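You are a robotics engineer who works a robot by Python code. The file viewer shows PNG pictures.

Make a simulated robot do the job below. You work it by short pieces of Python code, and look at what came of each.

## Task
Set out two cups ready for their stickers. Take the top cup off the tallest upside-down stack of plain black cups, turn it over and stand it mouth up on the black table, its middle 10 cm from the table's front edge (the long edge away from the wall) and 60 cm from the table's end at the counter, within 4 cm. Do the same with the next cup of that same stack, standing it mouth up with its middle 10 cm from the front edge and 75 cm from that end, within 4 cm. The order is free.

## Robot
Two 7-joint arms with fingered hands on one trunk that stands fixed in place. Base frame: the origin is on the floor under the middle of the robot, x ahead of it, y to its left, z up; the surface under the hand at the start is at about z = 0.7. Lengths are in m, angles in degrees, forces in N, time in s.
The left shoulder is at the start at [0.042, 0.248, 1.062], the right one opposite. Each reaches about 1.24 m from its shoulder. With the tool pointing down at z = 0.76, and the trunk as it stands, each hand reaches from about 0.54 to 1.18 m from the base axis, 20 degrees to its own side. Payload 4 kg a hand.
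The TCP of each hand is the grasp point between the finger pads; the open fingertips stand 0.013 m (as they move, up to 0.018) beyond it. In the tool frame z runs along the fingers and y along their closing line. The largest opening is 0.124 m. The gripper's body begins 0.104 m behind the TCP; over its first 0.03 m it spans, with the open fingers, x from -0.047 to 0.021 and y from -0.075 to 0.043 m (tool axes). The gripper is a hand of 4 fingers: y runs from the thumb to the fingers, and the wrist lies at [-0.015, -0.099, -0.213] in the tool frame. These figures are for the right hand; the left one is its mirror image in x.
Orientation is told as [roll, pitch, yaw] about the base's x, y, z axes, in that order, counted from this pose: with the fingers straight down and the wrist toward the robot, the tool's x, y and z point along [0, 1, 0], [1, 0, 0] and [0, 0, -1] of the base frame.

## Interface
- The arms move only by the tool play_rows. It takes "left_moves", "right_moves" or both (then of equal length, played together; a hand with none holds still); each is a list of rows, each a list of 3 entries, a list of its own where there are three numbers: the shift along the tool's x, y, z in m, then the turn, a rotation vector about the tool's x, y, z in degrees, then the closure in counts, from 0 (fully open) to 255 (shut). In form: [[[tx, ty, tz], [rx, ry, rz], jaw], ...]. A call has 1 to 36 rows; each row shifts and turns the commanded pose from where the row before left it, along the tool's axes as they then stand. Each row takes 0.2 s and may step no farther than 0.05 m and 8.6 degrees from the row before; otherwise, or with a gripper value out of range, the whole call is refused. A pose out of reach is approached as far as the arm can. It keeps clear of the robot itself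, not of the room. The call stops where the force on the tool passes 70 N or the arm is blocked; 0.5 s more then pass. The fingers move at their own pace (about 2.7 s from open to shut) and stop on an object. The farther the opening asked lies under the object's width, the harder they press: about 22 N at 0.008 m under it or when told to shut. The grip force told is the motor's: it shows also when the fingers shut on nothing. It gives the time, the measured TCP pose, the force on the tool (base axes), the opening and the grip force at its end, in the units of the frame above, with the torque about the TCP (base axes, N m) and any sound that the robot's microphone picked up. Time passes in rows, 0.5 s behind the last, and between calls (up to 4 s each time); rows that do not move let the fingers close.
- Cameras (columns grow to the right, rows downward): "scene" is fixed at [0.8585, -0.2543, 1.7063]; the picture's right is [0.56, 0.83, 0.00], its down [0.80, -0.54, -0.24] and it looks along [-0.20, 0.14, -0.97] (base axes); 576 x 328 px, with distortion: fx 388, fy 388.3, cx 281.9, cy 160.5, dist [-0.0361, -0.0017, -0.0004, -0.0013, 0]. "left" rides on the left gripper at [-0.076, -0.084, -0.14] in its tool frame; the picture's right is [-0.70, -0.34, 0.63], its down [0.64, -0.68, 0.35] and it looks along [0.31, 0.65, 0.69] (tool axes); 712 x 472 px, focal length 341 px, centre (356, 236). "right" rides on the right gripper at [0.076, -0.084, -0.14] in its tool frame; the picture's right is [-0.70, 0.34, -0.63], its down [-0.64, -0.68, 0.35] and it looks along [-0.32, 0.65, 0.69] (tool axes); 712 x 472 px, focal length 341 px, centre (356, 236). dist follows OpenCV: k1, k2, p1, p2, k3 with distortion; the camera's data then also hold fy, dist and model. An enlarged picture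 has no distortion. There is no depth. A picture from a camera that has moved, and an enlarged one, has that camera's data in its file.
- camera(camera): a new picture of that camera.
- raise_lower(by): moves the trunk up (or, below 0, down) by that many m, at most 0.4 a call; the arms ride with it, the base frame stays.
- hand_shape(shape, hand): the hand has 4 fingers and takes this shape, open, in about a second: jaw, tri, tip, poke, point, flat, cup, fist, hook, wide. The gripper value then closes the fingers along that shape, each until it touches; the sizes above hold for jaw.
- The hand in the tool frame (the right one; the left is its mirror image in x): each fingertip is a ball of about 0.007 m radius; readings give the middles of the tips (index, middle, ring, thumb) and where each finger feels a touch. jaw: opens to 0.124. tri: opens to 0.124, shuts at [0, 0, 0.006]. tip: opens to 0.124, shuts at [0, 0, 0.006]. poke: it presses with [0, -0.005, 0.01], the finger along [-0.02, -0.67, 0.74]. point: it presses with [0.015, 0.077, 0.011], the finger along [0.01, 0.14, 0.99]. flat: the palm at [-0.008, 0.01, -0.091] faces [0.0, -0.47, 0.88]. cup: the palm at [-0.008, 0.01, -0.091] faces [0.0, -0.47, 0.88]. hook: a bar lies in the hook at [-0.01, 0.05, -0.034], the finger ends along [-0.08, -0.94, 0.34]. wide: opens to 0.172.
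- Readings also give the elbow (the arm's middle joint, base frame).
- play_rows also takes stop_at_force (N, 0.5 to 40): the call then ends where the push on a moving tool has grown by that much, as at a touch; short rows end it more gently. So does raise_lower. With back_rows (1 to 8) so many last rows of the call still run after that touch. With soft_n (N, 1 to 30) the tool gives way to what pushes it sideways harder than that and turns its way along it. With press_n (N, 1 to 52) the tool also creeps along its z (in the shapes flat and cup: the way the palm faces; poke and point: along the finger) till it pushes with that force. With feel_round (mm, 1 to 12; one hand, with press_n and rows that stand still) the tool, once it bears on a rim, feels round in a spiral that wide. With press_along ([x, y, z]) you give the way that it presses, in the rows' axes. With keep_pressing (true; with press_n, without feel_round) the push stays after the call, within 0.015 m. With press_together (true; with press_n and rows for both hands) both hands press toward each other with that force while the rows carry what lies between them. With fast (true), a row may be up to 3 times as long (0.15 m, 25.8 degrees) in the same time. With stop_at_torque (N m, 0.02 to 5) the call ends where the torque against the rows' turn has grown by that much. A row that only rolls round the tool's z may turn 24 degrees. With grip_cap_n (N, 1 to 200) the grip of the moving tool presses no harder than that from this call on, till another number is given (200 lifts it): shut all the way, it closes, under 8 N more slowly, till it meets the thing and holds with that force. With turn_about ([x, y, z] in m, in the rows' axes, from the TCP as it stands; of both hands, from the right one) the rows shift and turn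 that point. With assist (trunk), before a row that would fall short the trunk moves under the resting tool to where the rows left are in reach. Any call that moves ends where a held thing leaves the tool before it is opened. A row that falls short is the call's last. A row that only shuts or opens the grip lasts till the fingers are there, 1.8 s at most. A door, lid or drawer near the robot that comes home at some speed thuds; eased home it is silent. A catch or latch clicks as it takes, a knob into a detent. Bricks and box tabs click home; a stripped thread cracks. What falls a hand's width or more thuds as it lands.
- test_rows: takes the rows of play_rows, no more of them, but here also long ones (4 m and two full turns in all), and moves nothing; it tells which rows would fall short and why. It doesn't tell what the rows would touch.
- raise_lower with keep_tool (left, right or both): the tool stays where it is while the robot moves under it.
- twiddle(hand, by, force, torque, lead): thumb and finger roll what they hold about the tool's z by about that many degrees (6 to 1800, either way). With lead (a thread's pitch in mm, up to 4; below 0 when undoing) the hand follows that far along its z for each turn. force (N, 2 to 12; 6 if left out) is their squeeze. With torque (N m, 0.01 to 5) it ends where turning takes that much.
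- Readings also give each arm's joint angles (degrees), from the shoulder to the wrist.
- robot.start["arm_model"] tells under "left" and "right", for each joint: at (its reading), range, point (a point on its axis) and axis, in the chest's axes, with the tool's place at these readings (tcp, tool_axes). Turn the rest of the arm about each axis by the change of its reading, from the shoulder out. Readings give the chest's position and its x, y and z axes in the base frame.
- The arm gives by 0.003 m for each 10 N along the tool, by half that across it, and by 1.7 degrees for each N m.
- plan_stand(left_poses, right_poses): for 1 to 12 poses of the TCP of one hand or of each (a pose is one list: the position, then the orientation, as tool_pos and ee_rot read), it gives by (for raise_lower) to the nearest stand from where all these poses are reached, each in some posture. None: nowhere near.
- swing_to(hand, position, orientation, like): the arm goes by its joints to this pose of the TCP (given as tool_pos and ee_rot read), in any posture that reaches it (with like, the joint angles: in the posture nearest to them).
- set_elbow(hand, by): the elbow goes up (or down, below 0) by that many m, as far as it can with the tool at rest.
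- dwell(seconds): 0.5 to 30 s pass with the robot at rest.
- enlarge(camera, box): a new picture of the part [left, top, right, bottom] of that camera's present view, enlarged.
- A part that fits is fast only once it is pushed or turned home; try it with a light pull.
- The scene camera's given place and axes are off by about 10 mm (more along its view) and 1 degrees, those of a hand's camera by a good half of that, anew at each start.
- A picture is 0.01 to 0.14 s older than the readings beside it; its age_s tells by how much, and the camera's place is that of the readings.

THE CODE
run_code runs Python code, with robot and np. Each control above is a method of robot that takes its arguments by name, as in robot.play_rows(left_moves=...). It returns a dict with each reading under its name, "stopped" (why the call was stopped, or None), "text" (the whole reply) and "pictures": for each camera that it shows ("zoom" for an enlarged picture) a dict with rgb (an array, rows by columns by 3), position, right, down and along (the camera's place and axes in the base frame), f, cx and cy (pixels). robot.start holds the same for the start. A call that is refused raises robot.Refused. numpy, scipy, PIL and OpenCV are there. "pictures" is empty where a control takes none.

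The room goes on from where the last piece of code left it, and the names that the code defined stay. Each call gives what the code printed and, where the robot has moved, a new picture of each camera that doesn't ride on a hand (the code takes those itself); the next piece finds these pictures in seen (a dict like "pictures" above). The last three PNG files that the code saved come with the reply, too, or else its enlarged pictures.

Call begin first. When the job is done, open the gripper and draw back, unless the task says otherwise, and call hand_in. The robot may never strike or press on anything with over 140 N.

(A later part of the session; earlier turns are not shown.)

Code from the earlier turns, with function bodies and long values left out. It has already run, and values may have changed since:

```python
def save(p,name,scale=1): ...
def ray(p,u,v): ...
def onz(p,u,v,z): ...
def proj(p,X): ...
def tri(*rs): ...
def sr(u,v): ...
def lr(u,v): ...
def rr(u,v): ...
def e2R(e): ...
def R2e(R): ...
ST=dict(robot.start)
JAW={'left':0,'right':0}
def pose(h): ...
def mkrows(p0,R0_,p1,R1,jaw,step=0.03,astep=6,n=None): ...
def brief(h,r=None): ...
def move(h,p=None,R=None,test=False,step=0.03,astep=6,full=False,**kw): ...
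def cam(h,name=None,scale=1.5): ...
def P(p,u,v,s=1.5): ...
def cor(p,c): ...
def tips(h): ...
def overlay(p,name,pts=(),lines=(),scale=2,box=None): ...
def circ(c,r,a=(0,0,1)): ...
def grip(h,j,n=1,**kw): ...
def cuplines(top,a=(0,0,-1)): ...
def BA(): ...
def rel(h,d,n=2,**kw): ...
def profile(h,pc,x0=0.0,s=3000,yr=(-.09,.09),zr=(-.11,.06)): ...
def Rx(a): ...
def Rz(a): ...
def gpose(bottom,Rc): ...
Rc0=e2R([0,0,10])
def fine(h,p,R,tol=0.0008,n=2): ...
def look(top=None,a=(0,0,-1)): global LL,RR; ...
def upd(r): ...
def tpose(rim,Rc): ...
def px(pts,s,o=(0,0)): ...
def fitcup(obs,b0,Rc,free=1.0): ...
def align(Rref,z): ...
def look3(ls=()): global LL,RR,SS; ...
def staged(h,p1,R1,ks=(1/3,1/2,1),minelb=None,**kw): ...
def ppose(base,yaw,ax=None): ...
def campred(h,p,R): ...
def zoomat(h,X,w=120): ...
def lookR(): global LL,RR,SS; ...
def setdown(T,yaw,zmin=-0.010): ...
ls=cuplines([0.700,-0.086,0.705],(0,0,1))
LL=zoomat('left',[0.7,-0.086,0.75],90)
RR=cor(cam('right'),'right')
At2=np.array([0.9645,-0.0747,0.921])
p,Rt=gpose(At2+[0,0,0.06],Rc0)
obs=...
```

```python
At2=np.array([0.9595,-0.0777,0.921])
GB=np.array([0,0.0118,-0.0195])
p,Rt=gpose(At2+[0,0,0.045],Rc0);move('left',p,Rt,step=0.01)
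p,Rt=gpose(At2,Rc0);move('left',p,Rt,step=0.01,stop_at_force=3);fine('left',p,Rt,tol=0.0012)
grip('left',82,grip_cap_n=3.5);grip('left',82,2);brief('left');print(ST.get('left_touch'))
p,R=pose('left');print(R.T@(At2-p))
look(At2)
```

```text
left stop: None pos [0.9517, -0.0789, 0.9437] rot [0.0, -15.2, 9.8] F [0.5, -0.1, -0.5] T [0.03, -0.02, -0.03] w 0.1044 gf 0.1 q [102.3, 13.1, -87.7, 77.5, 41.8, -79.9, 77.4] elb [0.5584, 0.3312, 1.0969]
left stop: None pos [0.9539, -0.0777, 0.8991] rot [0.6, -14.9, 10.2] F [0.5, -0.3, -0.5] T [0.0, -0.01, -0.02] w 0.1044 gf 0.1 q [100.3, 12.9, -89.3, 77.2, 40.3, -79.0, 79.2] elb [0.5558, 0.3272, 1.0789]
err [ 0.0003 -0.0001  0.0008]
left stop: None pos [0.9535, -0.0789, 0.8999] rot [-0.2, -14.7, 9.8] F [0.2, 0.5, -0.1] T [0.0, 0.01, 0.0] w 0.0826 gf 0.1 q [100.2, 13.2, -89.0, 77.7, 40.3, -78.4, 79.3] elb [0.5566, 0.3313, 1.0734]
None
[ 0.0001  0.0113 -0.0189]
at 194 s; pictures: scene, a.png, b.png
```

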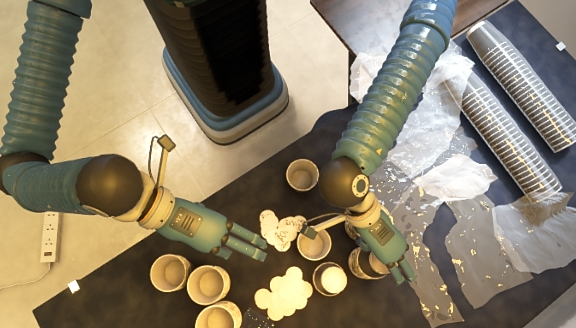

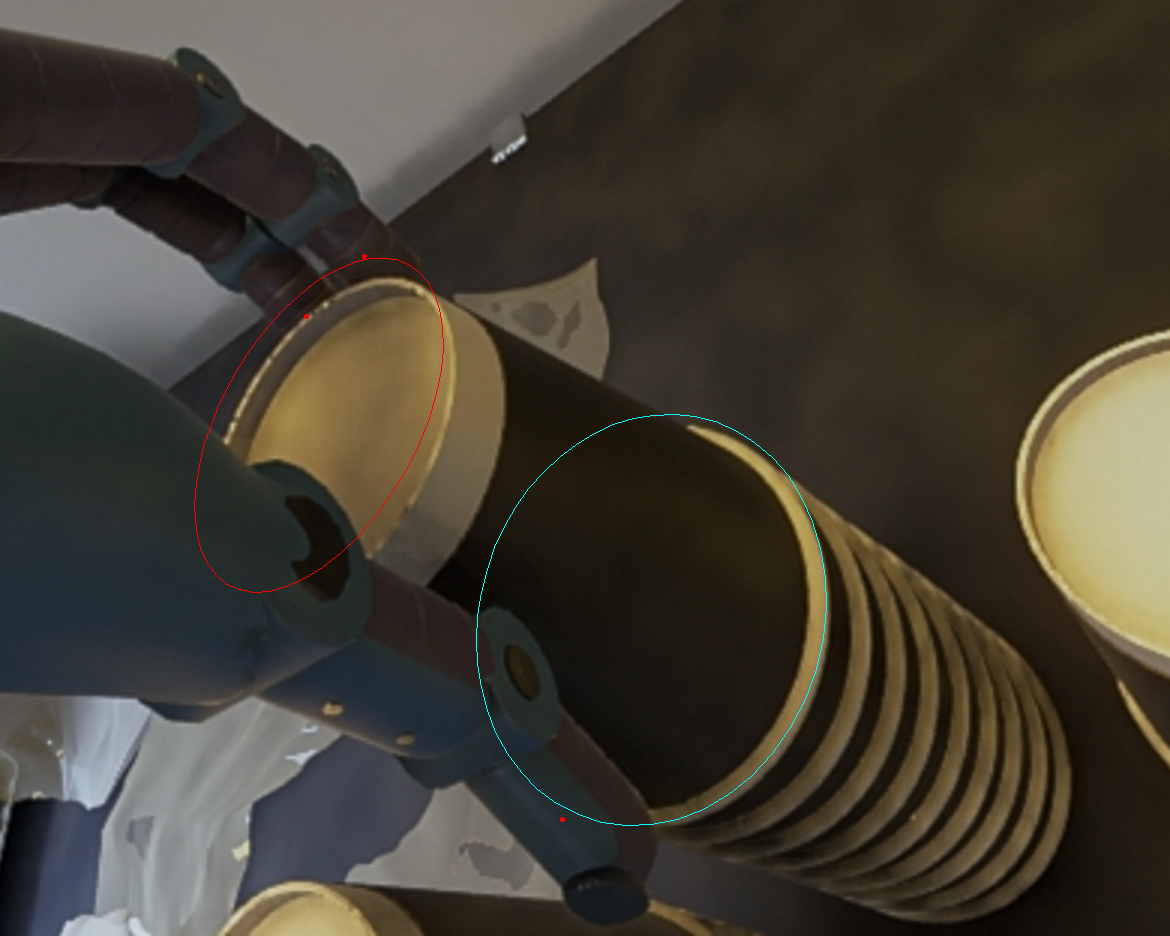

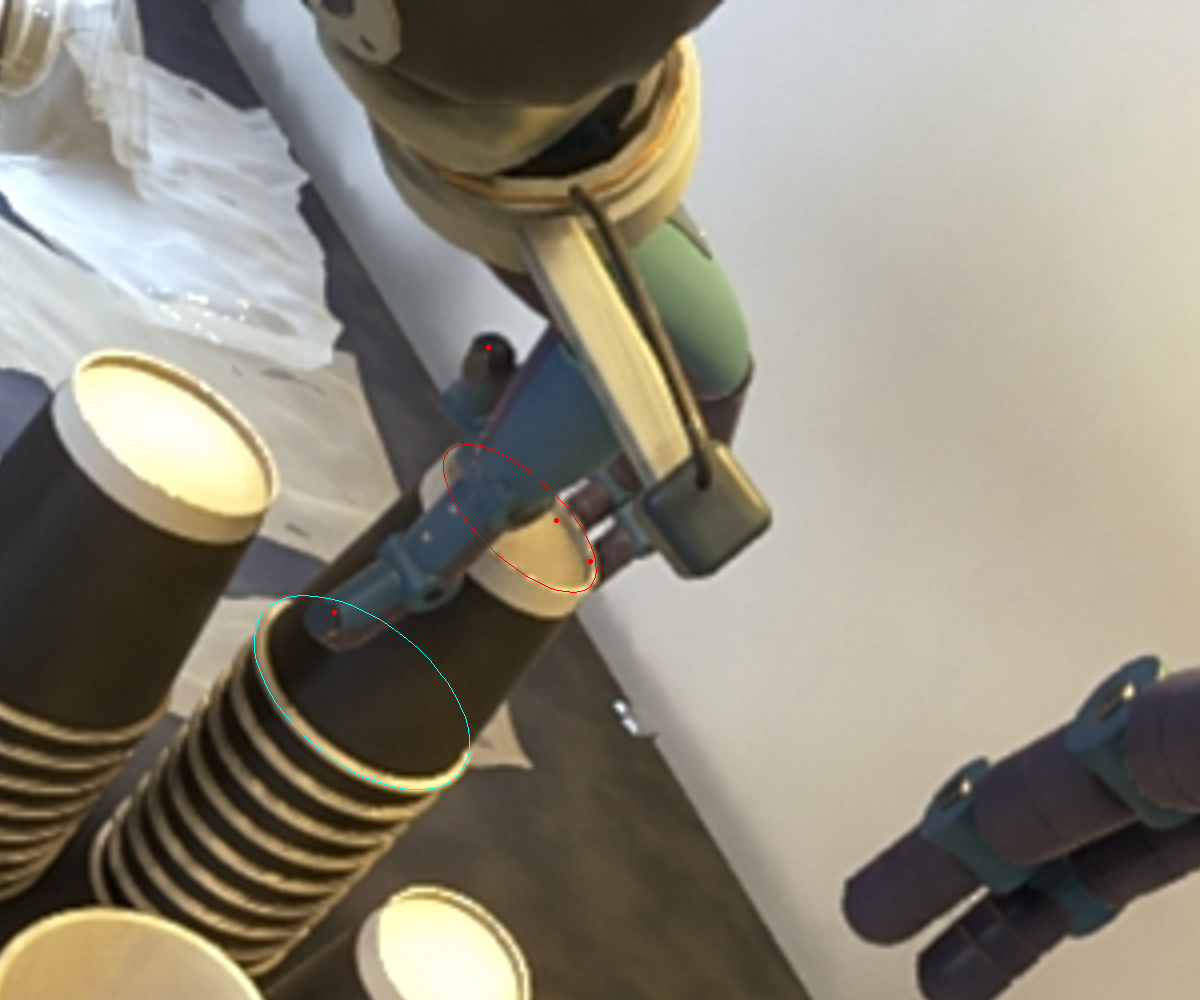

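```python
rel('left',[-0.0005,0,-0.0015],1)
grip('left',255,grip_cap_n=3.5);grip('left',255,4);brief('left');print(ST.get('left_touch'))
r=rel('left',[0,0,0.02],10);print(ST.get('left_touch'))
look(At2+[0,0,.02])
```

```text
left stop: None pos [0.9518, -0.0797, 0.8988] rot [-0.3, -14.8, 9.8] F [-0.6, 0.3, -0.7] T [0.05, -0.01, -0.01] w 0.0825 gf 0.1 q [100.1, 13.2, -89.0, 77.8, 40.2, -78.4, 79.4] elb [0.5588, 0.3319, 1.0728]
left stop: None pos [0.9517, -0.0797, 0.8986] rot [-0.3, -14.8, 9.8] F [0.2, 0.3, -0.2] T [-0.01, -0.02, -0.04] w 0.0662 gf 3.5 q [100.1, 13.3, -89.1, 77.9, 40.1, -78.4, 79.5] elb [0.5588, 0.3319, 1.0728]
[[-0.0082, 0.0346, 0.004], [0.008, 0.0364, 0.0048], None, [-0.0004, -0.0184, -0.0149]]
left stop: None pos [0.9524, -0.0787, 0.9168] rot [-0.3, -14.8, 9.8] F [0.0, -0.2, 0.3] T [-0.01, 0.03, -0.01] w 0.0663 gf 3.5 q [100.9, 13.2, -88.1, 77.7, 40.9, -79.3, 78.4] elb [0.5553, 0.3312, 1.0824]
[[-0.0067, 0.0343, 0.0041], [0.0086, 0.0353, 0.0035], None, [-0.0023, -0.0181, -0.0135]]
at 200 s; pictures: scene, a.png, b.png
```

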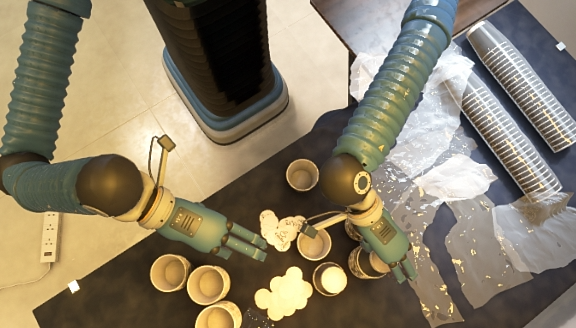

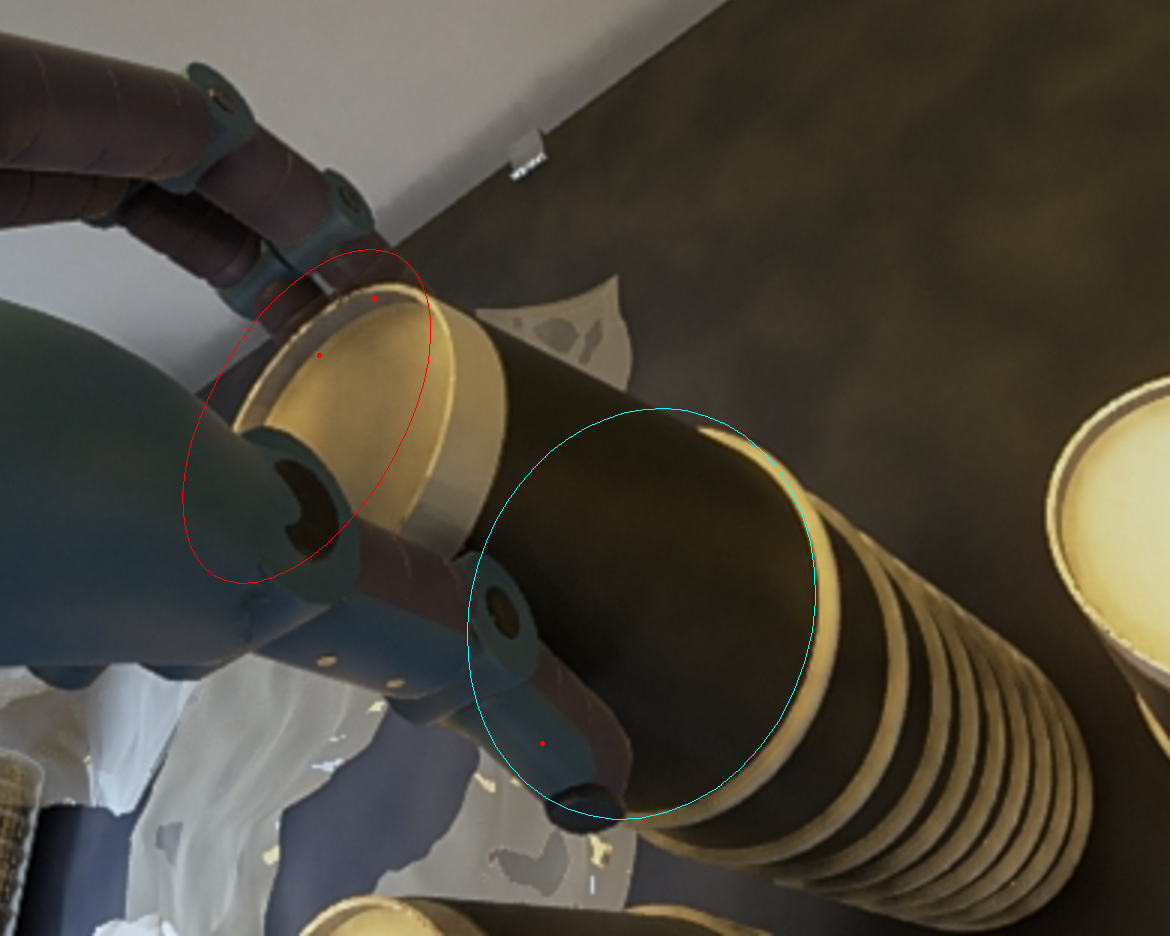

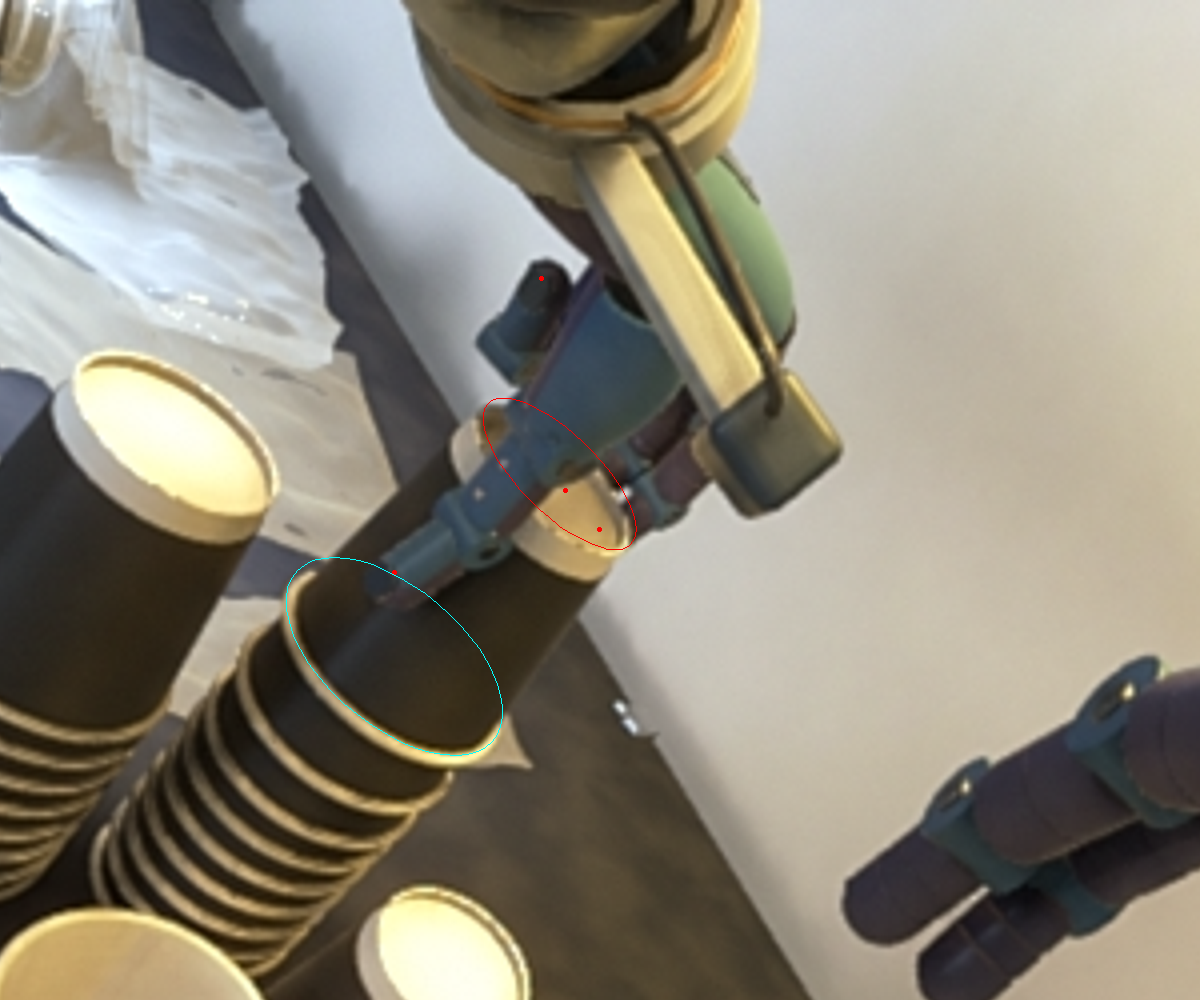

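```python
rel('left',[0.001,0.0005,0.04],10,grip_cap_n=3);rel('left',[0,0,0.07],10);print(ST.get('left_touch'))
p,R=pose('left');look(p+R@GB,R@Rx(15)[:,2])
```

```text
left stop: None pos [0.9536, -0.08, 0.9564] rot [-0.2, -14.7, 10.0] F [1.1, -0.5, 0.4] T [-0.01, 0.04, 0.01] w 0.0651 gf 3.1 q [102.8, 12.9, -86.7, 76.9, 42.8, -80.4, 76.4] elb [0.5553, 0.3287, 1.1037]
left stop: None pos [0.9536, -0.0776, 1.0278] rot [-0.2, -14.7, 10.0] F [0.7, 0.0, 0.5] T [0.0, -0.01, 0.04] w 0.0651 gf 3.2 q [106.3, 12.3, -84.4, 74.9, 46.0, -82.3, 72.9] elb [0.5494, 0.3233, 1.1381]
[[-0.0074, 0.0328, 0.0047], [0.0081, 0.0335, 0.0043], None, [-0.0011, -0.0183, -0.0137]]
at 205 s; pictures: scene, a.png, b.png
```

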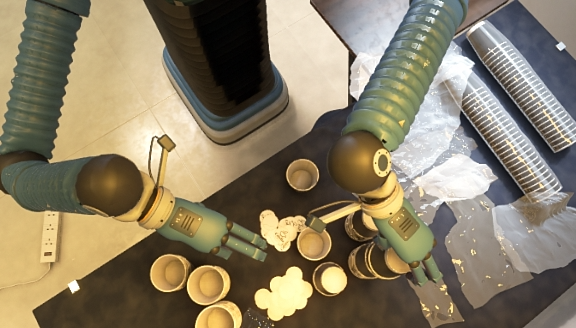

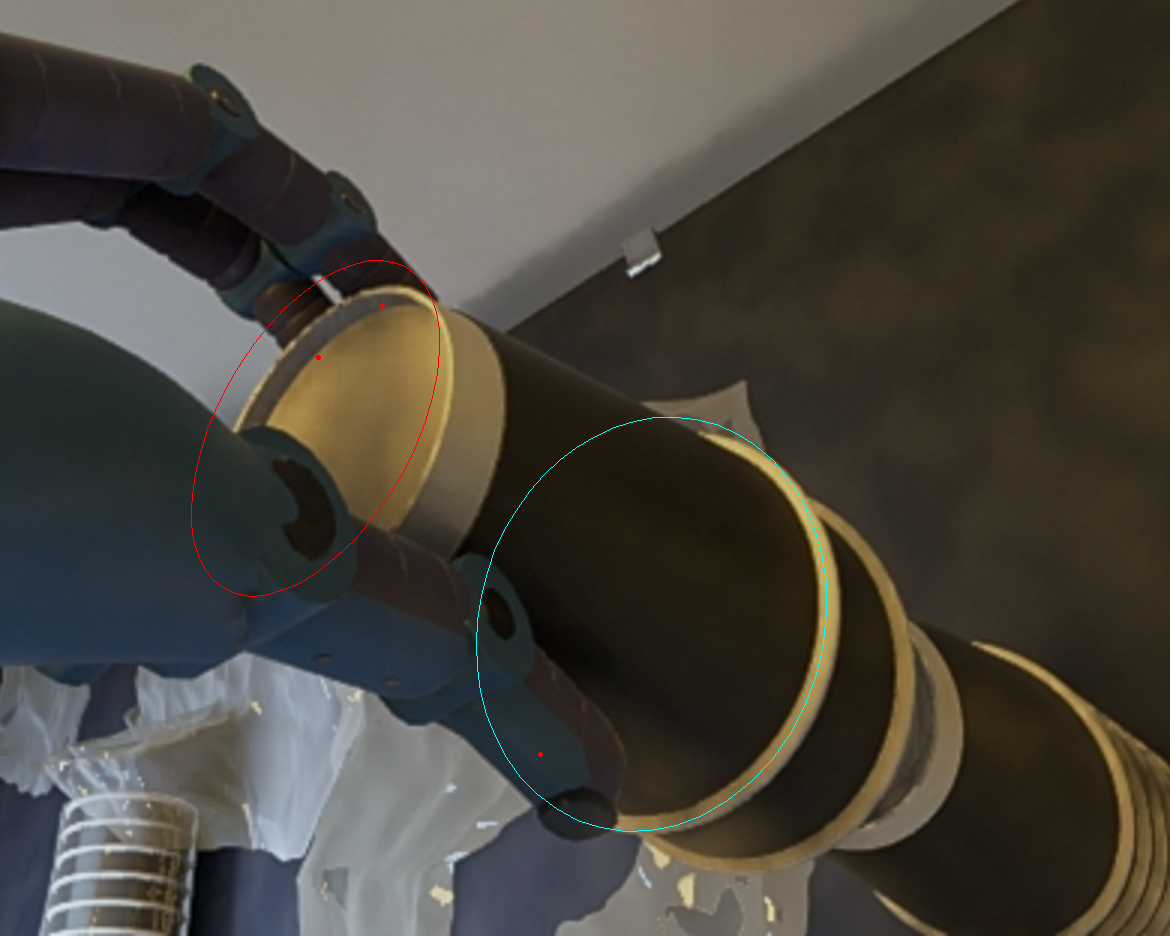

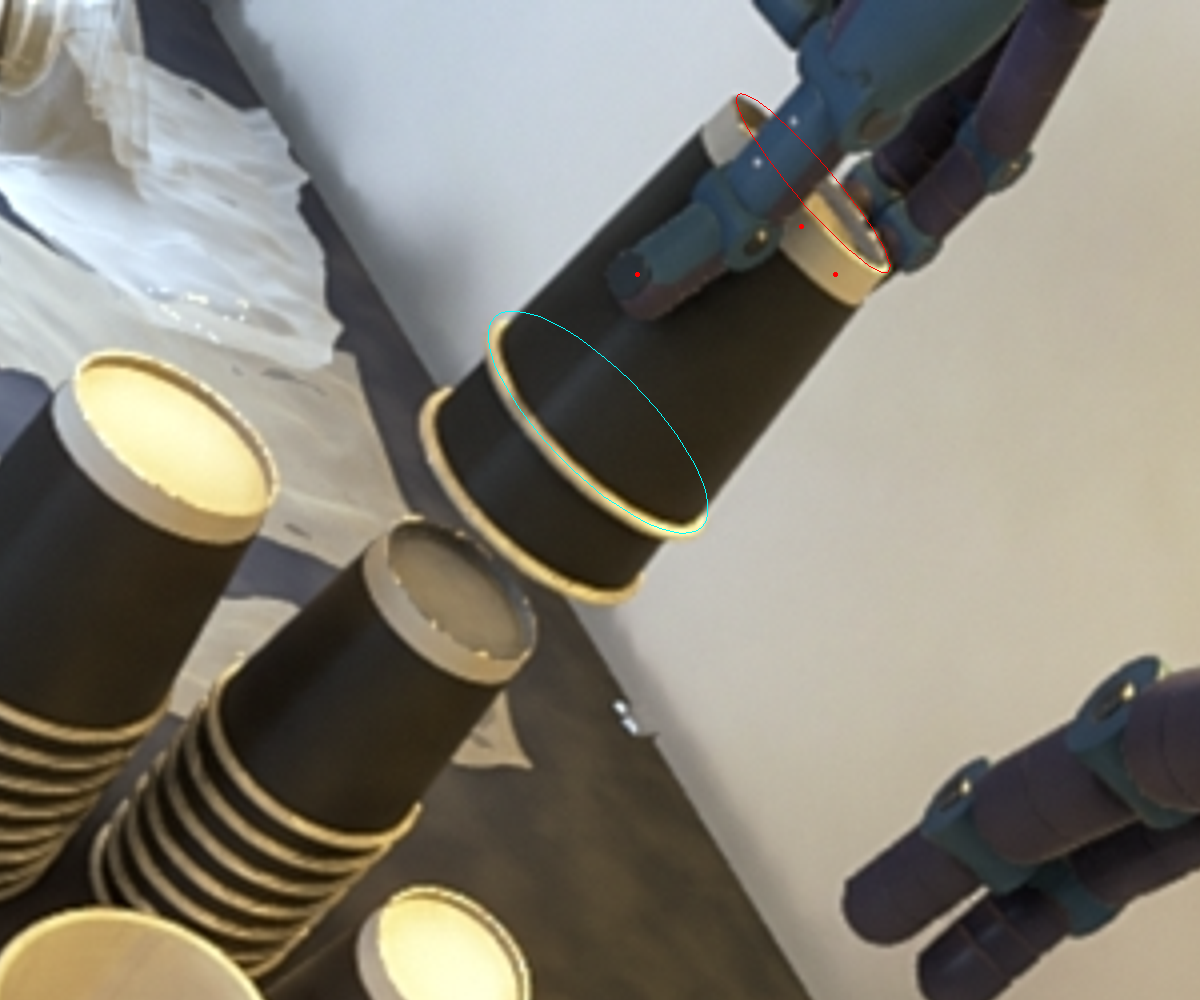

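```python
obsH=[(RR,'rim',px([(450,388),(420,425),(445,490),(510,560),(600,603),(642,585)],4,(150,0))),(LL,'rim',px([(815,497),(880,560),(915,670),(890,775),(830,850),(750,872),(670,858)],3,(230,160)))]
obsS=[(RR,'bot',px([(385,545),(410,518),(470,535),(520,585),(536,635),(510,660),(450,638),(405,590)],4,(150,0))),(RR,'rim',px([(240,665),(213,705),(250,785),(320,838),(380,845),(418,810)],4,(150,0))),(LL,'rim',px([(975,642),(1060,680),(1120,760),(1135,830),(1110,910)],3,(230,160)))]
bH,RH,oH,rimH=fitcup(obsH,np.array([0.959,-0.077,1.018]),Rc0,free=.3)
bS,RS,oS,rimS=fitcup(obsS,np.array([0.96,-0.077,0.896]),Rc0,free=.3)
d=np.clip((bS-rimH)[:2],-.004,.004);print('offset',bS-rimH)
save(cam('right'),'c.png',1.2)
rel('left',[d[0],d[1],-0.02],4);rel('left',[0,0,-0.045],8,stop_at_force=2.5)
p,R=pose('left');look(p+R@GB,R@Rx(15)[:,2])
```

```text
rms 0.30509331151268343 base [ 0.9527 -0.0787  1.019 ] axis [ 0.0595  0.0122 -0.9982] rim [ 0.9579 -0.0776  0.9312] oval [0.     0.0002] dim [0.0277 0.0397 0.088 ]
rms 0.29058952957040407 base [ 0.9597 -0.0788  0.8888] axis [ 0.0128 -0.0016 -0.9999] rim [ 0.9608 -0.0789  0.8007] oval [0.0001 0.0001] dim [0.0278 0.0393 0.0881]
offset [ 0.0018 -0.0012 -0.0424]
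left stop: None pos [0.956, -0.0808, 1.0074] rot [-0.2, -14.9, 9.9] F [-0.6, 0.2, -0.7] T [0.02, -0.01, -0.01] w 0.0651 gf 3.0 q [104.9, 12.3, -84.7, 75.3, 44.7, -81.8, 73.7] elb [0.5527, 0.3259, 1.1262]
left stop: None pos [0.9542, -0.0812, 0.9619] rot [-0.2, -14.6, 9.8] F [-0.2, -0.7, -0.9] T [0.02, -0.01, 0.01] w 0.0651 gf 3.2 q [102.5, 12.6, -86.2, 76.4, 42.6, -80.4, 75.9] elb [0.5554, 0.3264, 1.1024]
at 208 s; pictures: scene, c.png, a.png, b.png
```

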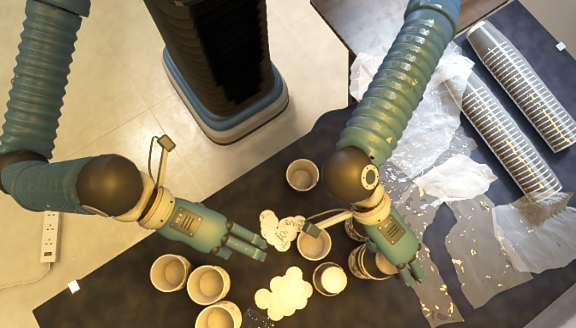

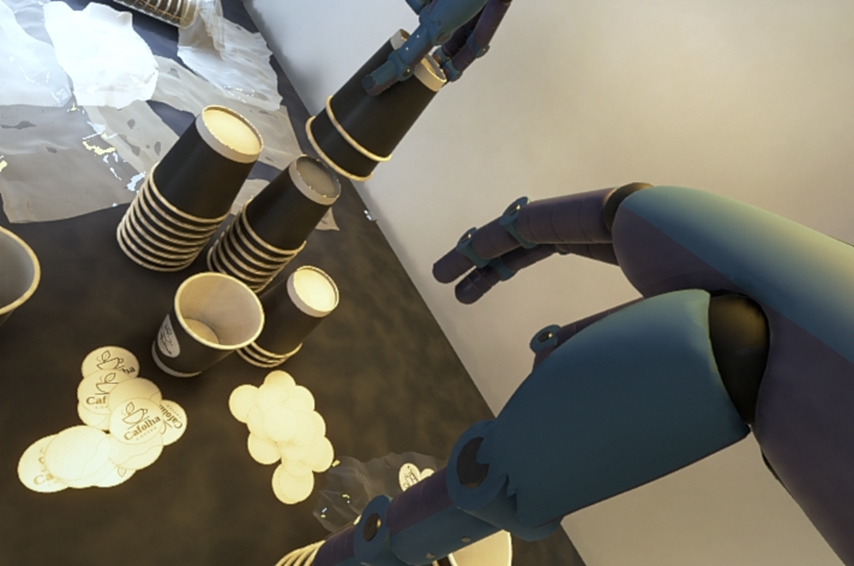

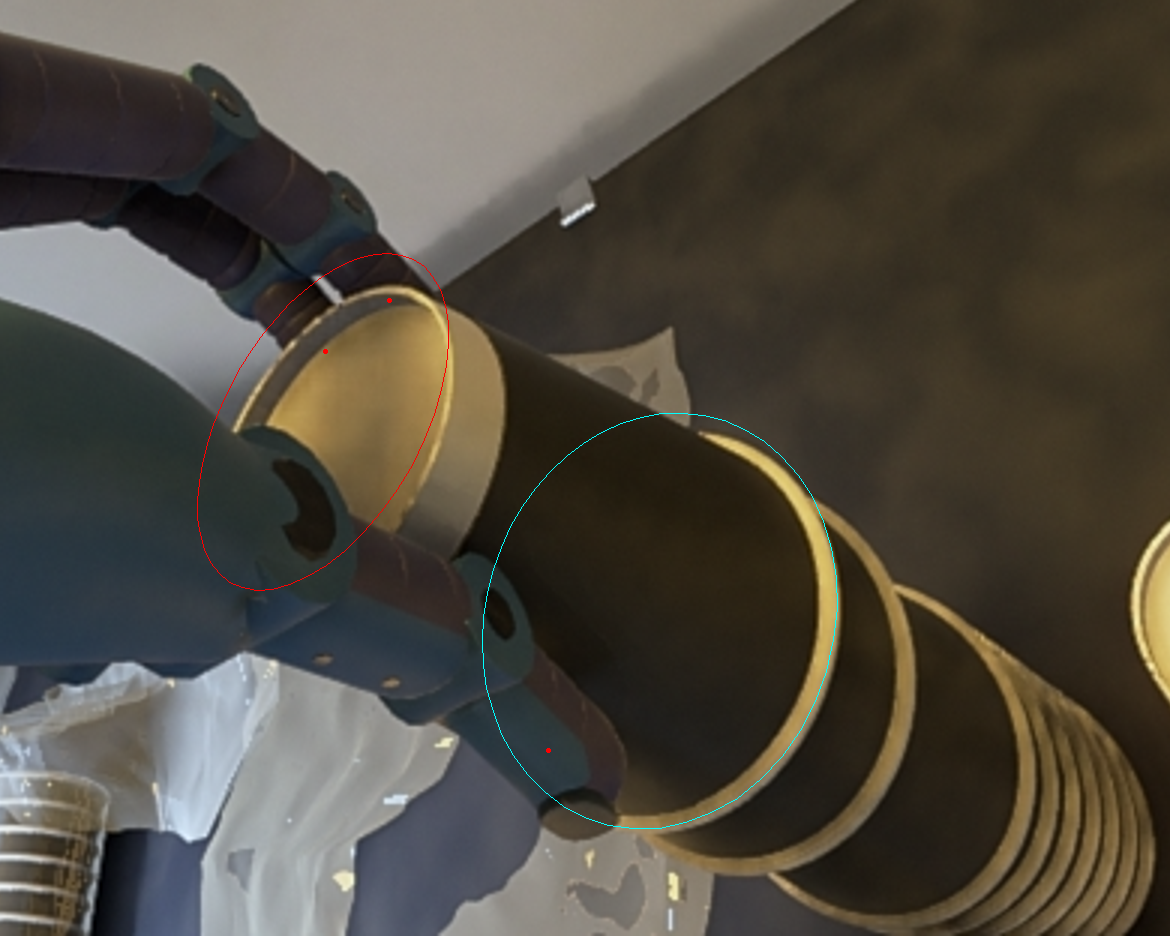

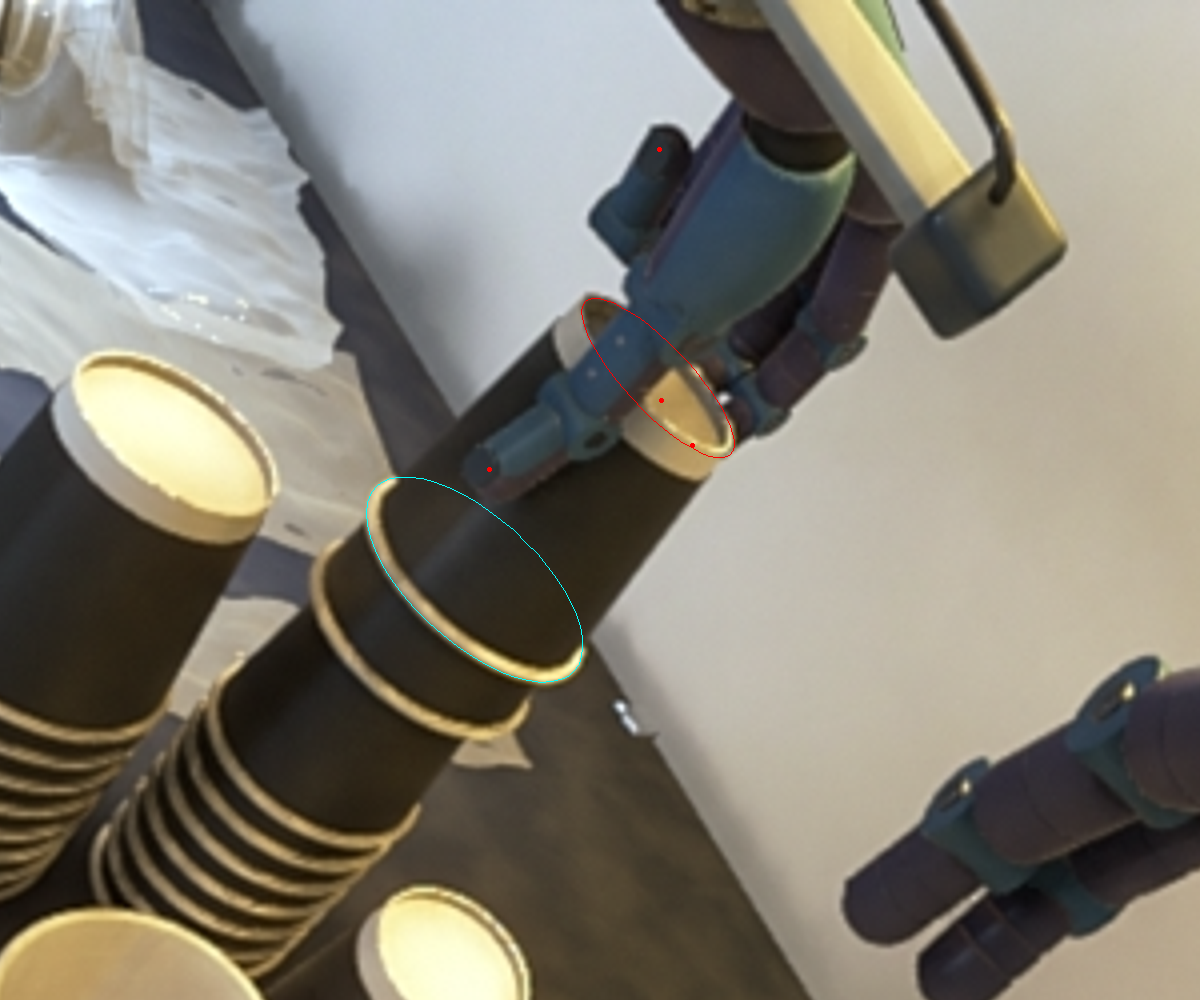

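```python
rel('left',[0.001,0.002,-0.038],8,stop_at_force=2.5)
grip('left',255,6,grip_cap_n=1.3);print(ST['left_gripper_width'],ST['left_gripper_force'],ST.get('left_touch'))
upd(robot.dwell(seconds=2));print(ST['left_gripper_width'],ST['left_gripper_force'],ST.get('left_touch'),ST.get('left_mean force'))
p,R=pose('left');look(p+R@GB,R@Rx(15)[:,2])
```

```text
left stop: None pos [0.9574, -0.078, 0.9248] rot [-0.2, -14.6, 9.8] F [-0.1, 0.1, -0.2] T [-0.01, -0.02, 0.0] w 0.0651 gf 3.2 q [100.0, 12.9, -86.7, 76.7, 40.3, -79.4, 77.1] elb [0.556, 0.3288, 1.079]
0.0615 0.9 [[-0.0078, 0.0334, 0.0041], [0.0086, 0.0351, 0.0035], None, [-0.0014, -0.0173, -0.0149]]
0.0615 1.7 [[-0.0077, 0.0344, 0.0041], [0.0079, 0.0348, 0.0041], None, [-0.0019, -0.0175, -0.0155]] [0.05, -0.07, -0.22]
at 214 s; pictures: scene, a.png, b.png
```

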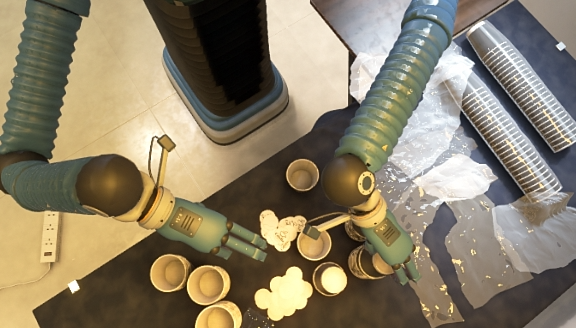

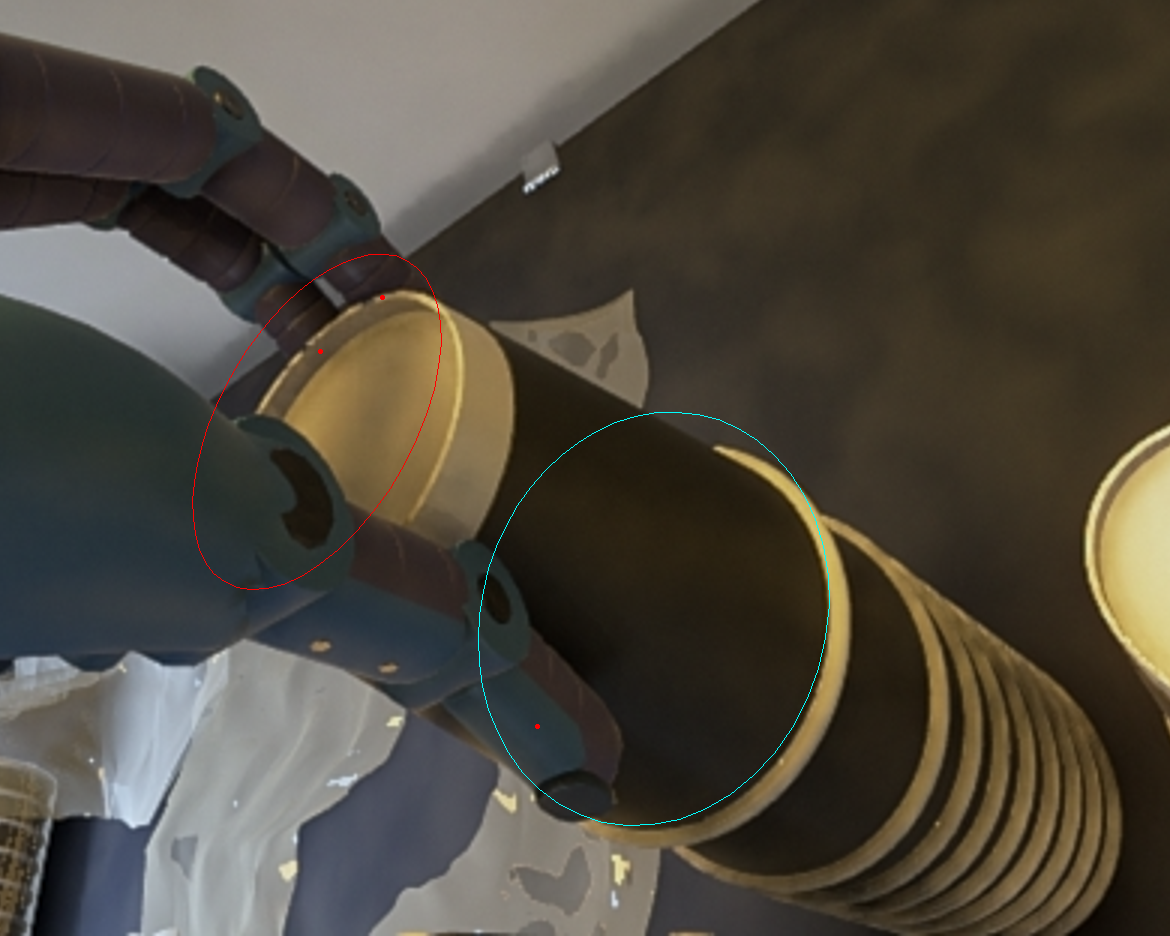

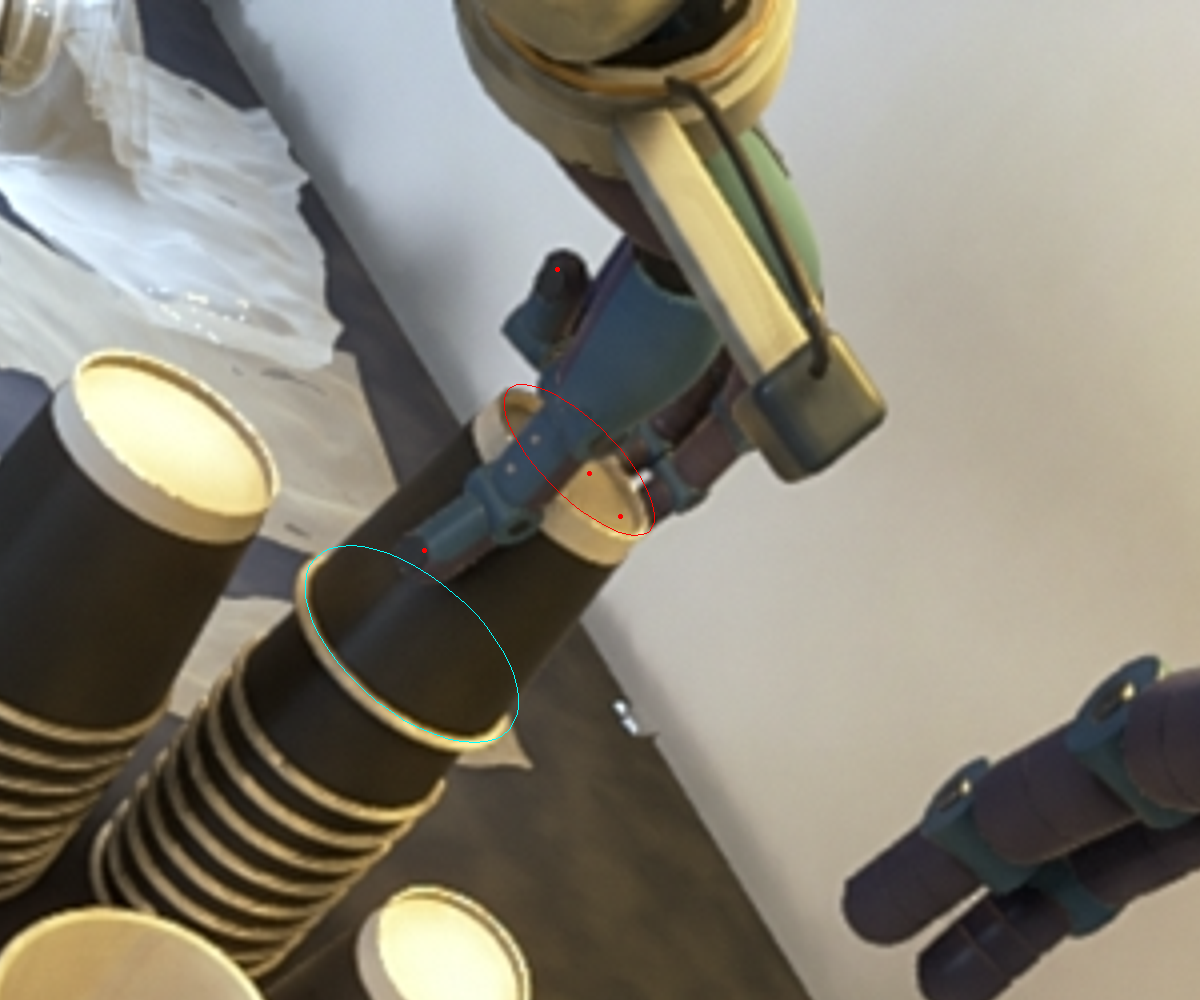

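```python
rel('left',[0,0,0.03],12,grip_cap_n=1.6);print(ST.get('left_touch'))
p,R=pose('left');look(p+R@GB,R@Rx(15)[:,2])
```

```text
left stop: None pos [0.956, -0.0778, 0.9552] rot [-0.2, -14.6, 9.8] F [-0.2, 0.6, 0.7] T [0.0, -0.02, 0.01] w 0.0619 gf 1.0 q [101.9, 12.8, -86.1, 76.4, 42.0, -80.3, 75.9] elb [0.5552, 0.3252, 1.0995]
[[-0.0084, 0.0331, 0.0042], [0.008, 0.035, 0.0044], None, [-0.0024, -0.0167, -0.0148]]
at 216 s; pictures: scene, a.png, b.png
```

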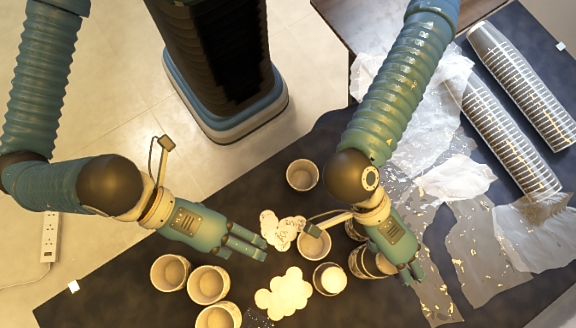

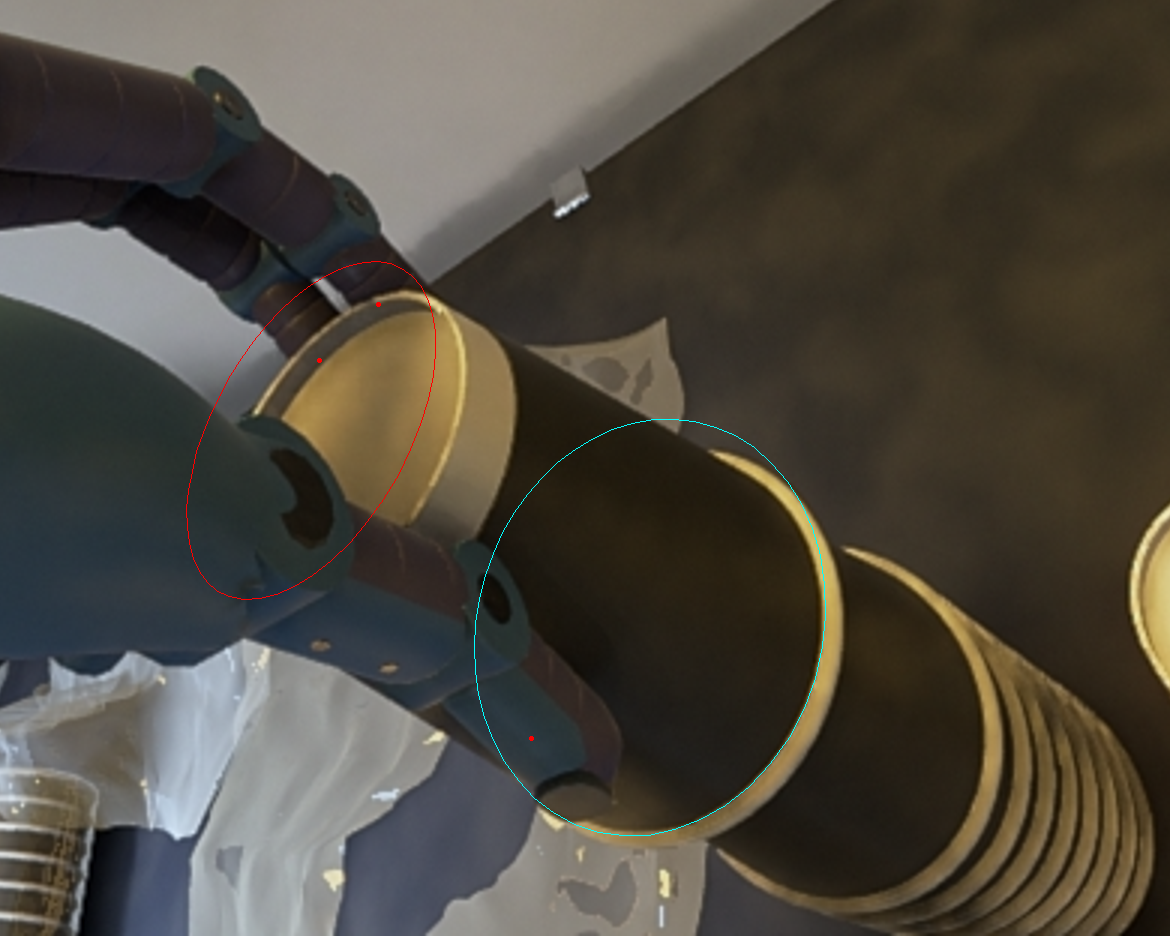

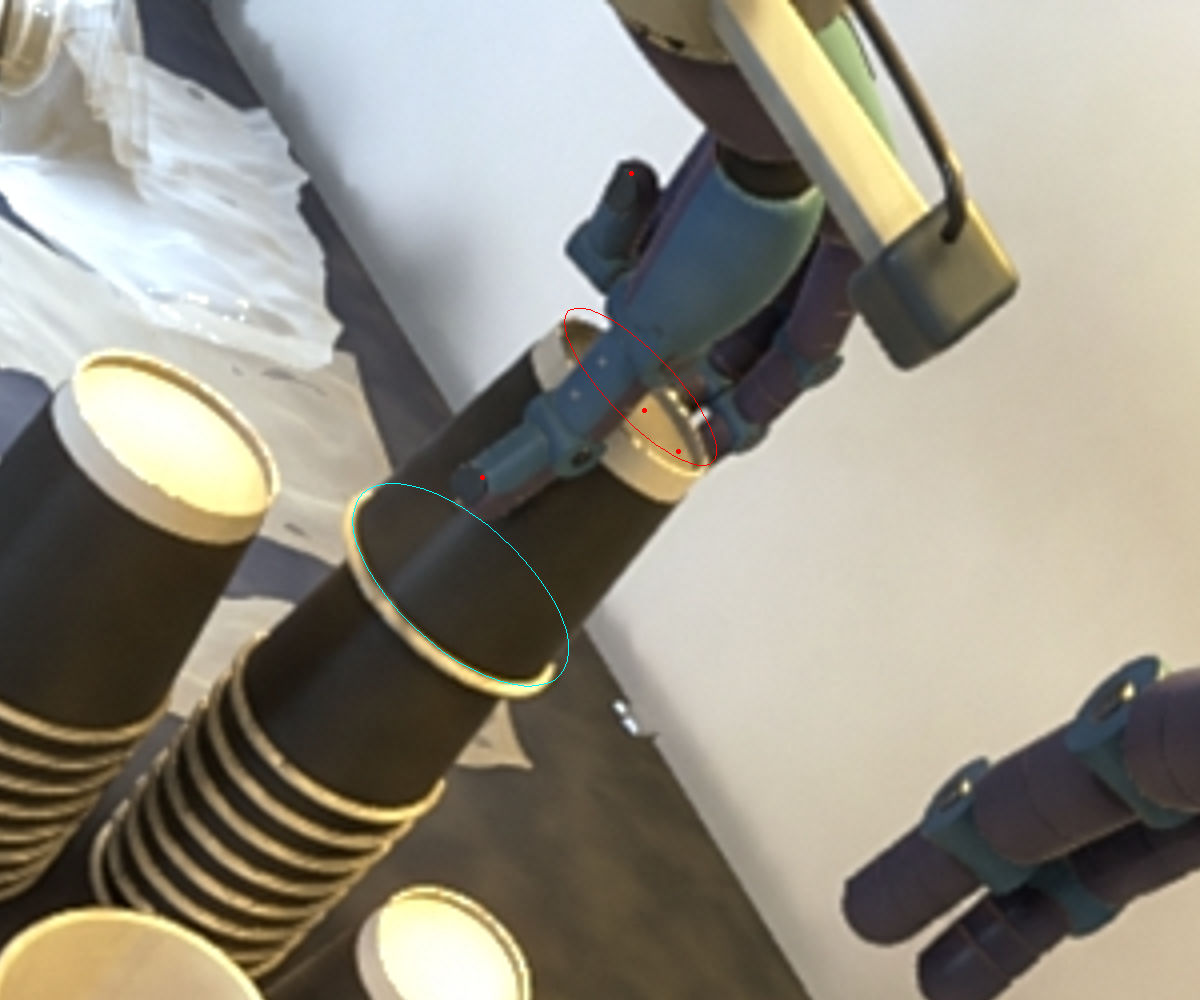

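```python
rel('left',[0,0,0.035],10);grip('left',255,3,grip_cap_n=3);rel('left',[0,0,0.035],6);print(ST.get('left_touch'))
p,R=pose('left');look(p+R@GB,R@Rx(15)[:,2])
```

```text
left stop: None pos [0.9563, -0.0768, 0.9905] rot [-0.2, -14.6, 9.9] F [0.5, -0.5, 0.4] T [-0.01, 0.01, 0.01] w 0.0619 gf 1.3 q [103.8, 12.6, -85.1, 75.7, 43.8, -81.3, 74.3] elb [0.5522, 0.3287, 1.1157]
left stop: None pos [0.9565, -0.0759, 1.0228] rot [-0.2, -14.6, 9.8] F [0.0, -0.6, -0.1] T [0.02, -0.01, -0.03] w 0.0605 gf 3.0 q [105.9, 12.2, -84.3, 74.7, 45.6, -82.2, 72.8] elb [0.5499, 0.3261, 1.1357]
[[-0.0078, 0.0318, 0.0036], [0.0086, 0.0337, 0.004], None, [-0.0015, -0.0171, -0.0147]]
at 221 s; pictures: scene, a.png, b.png
```

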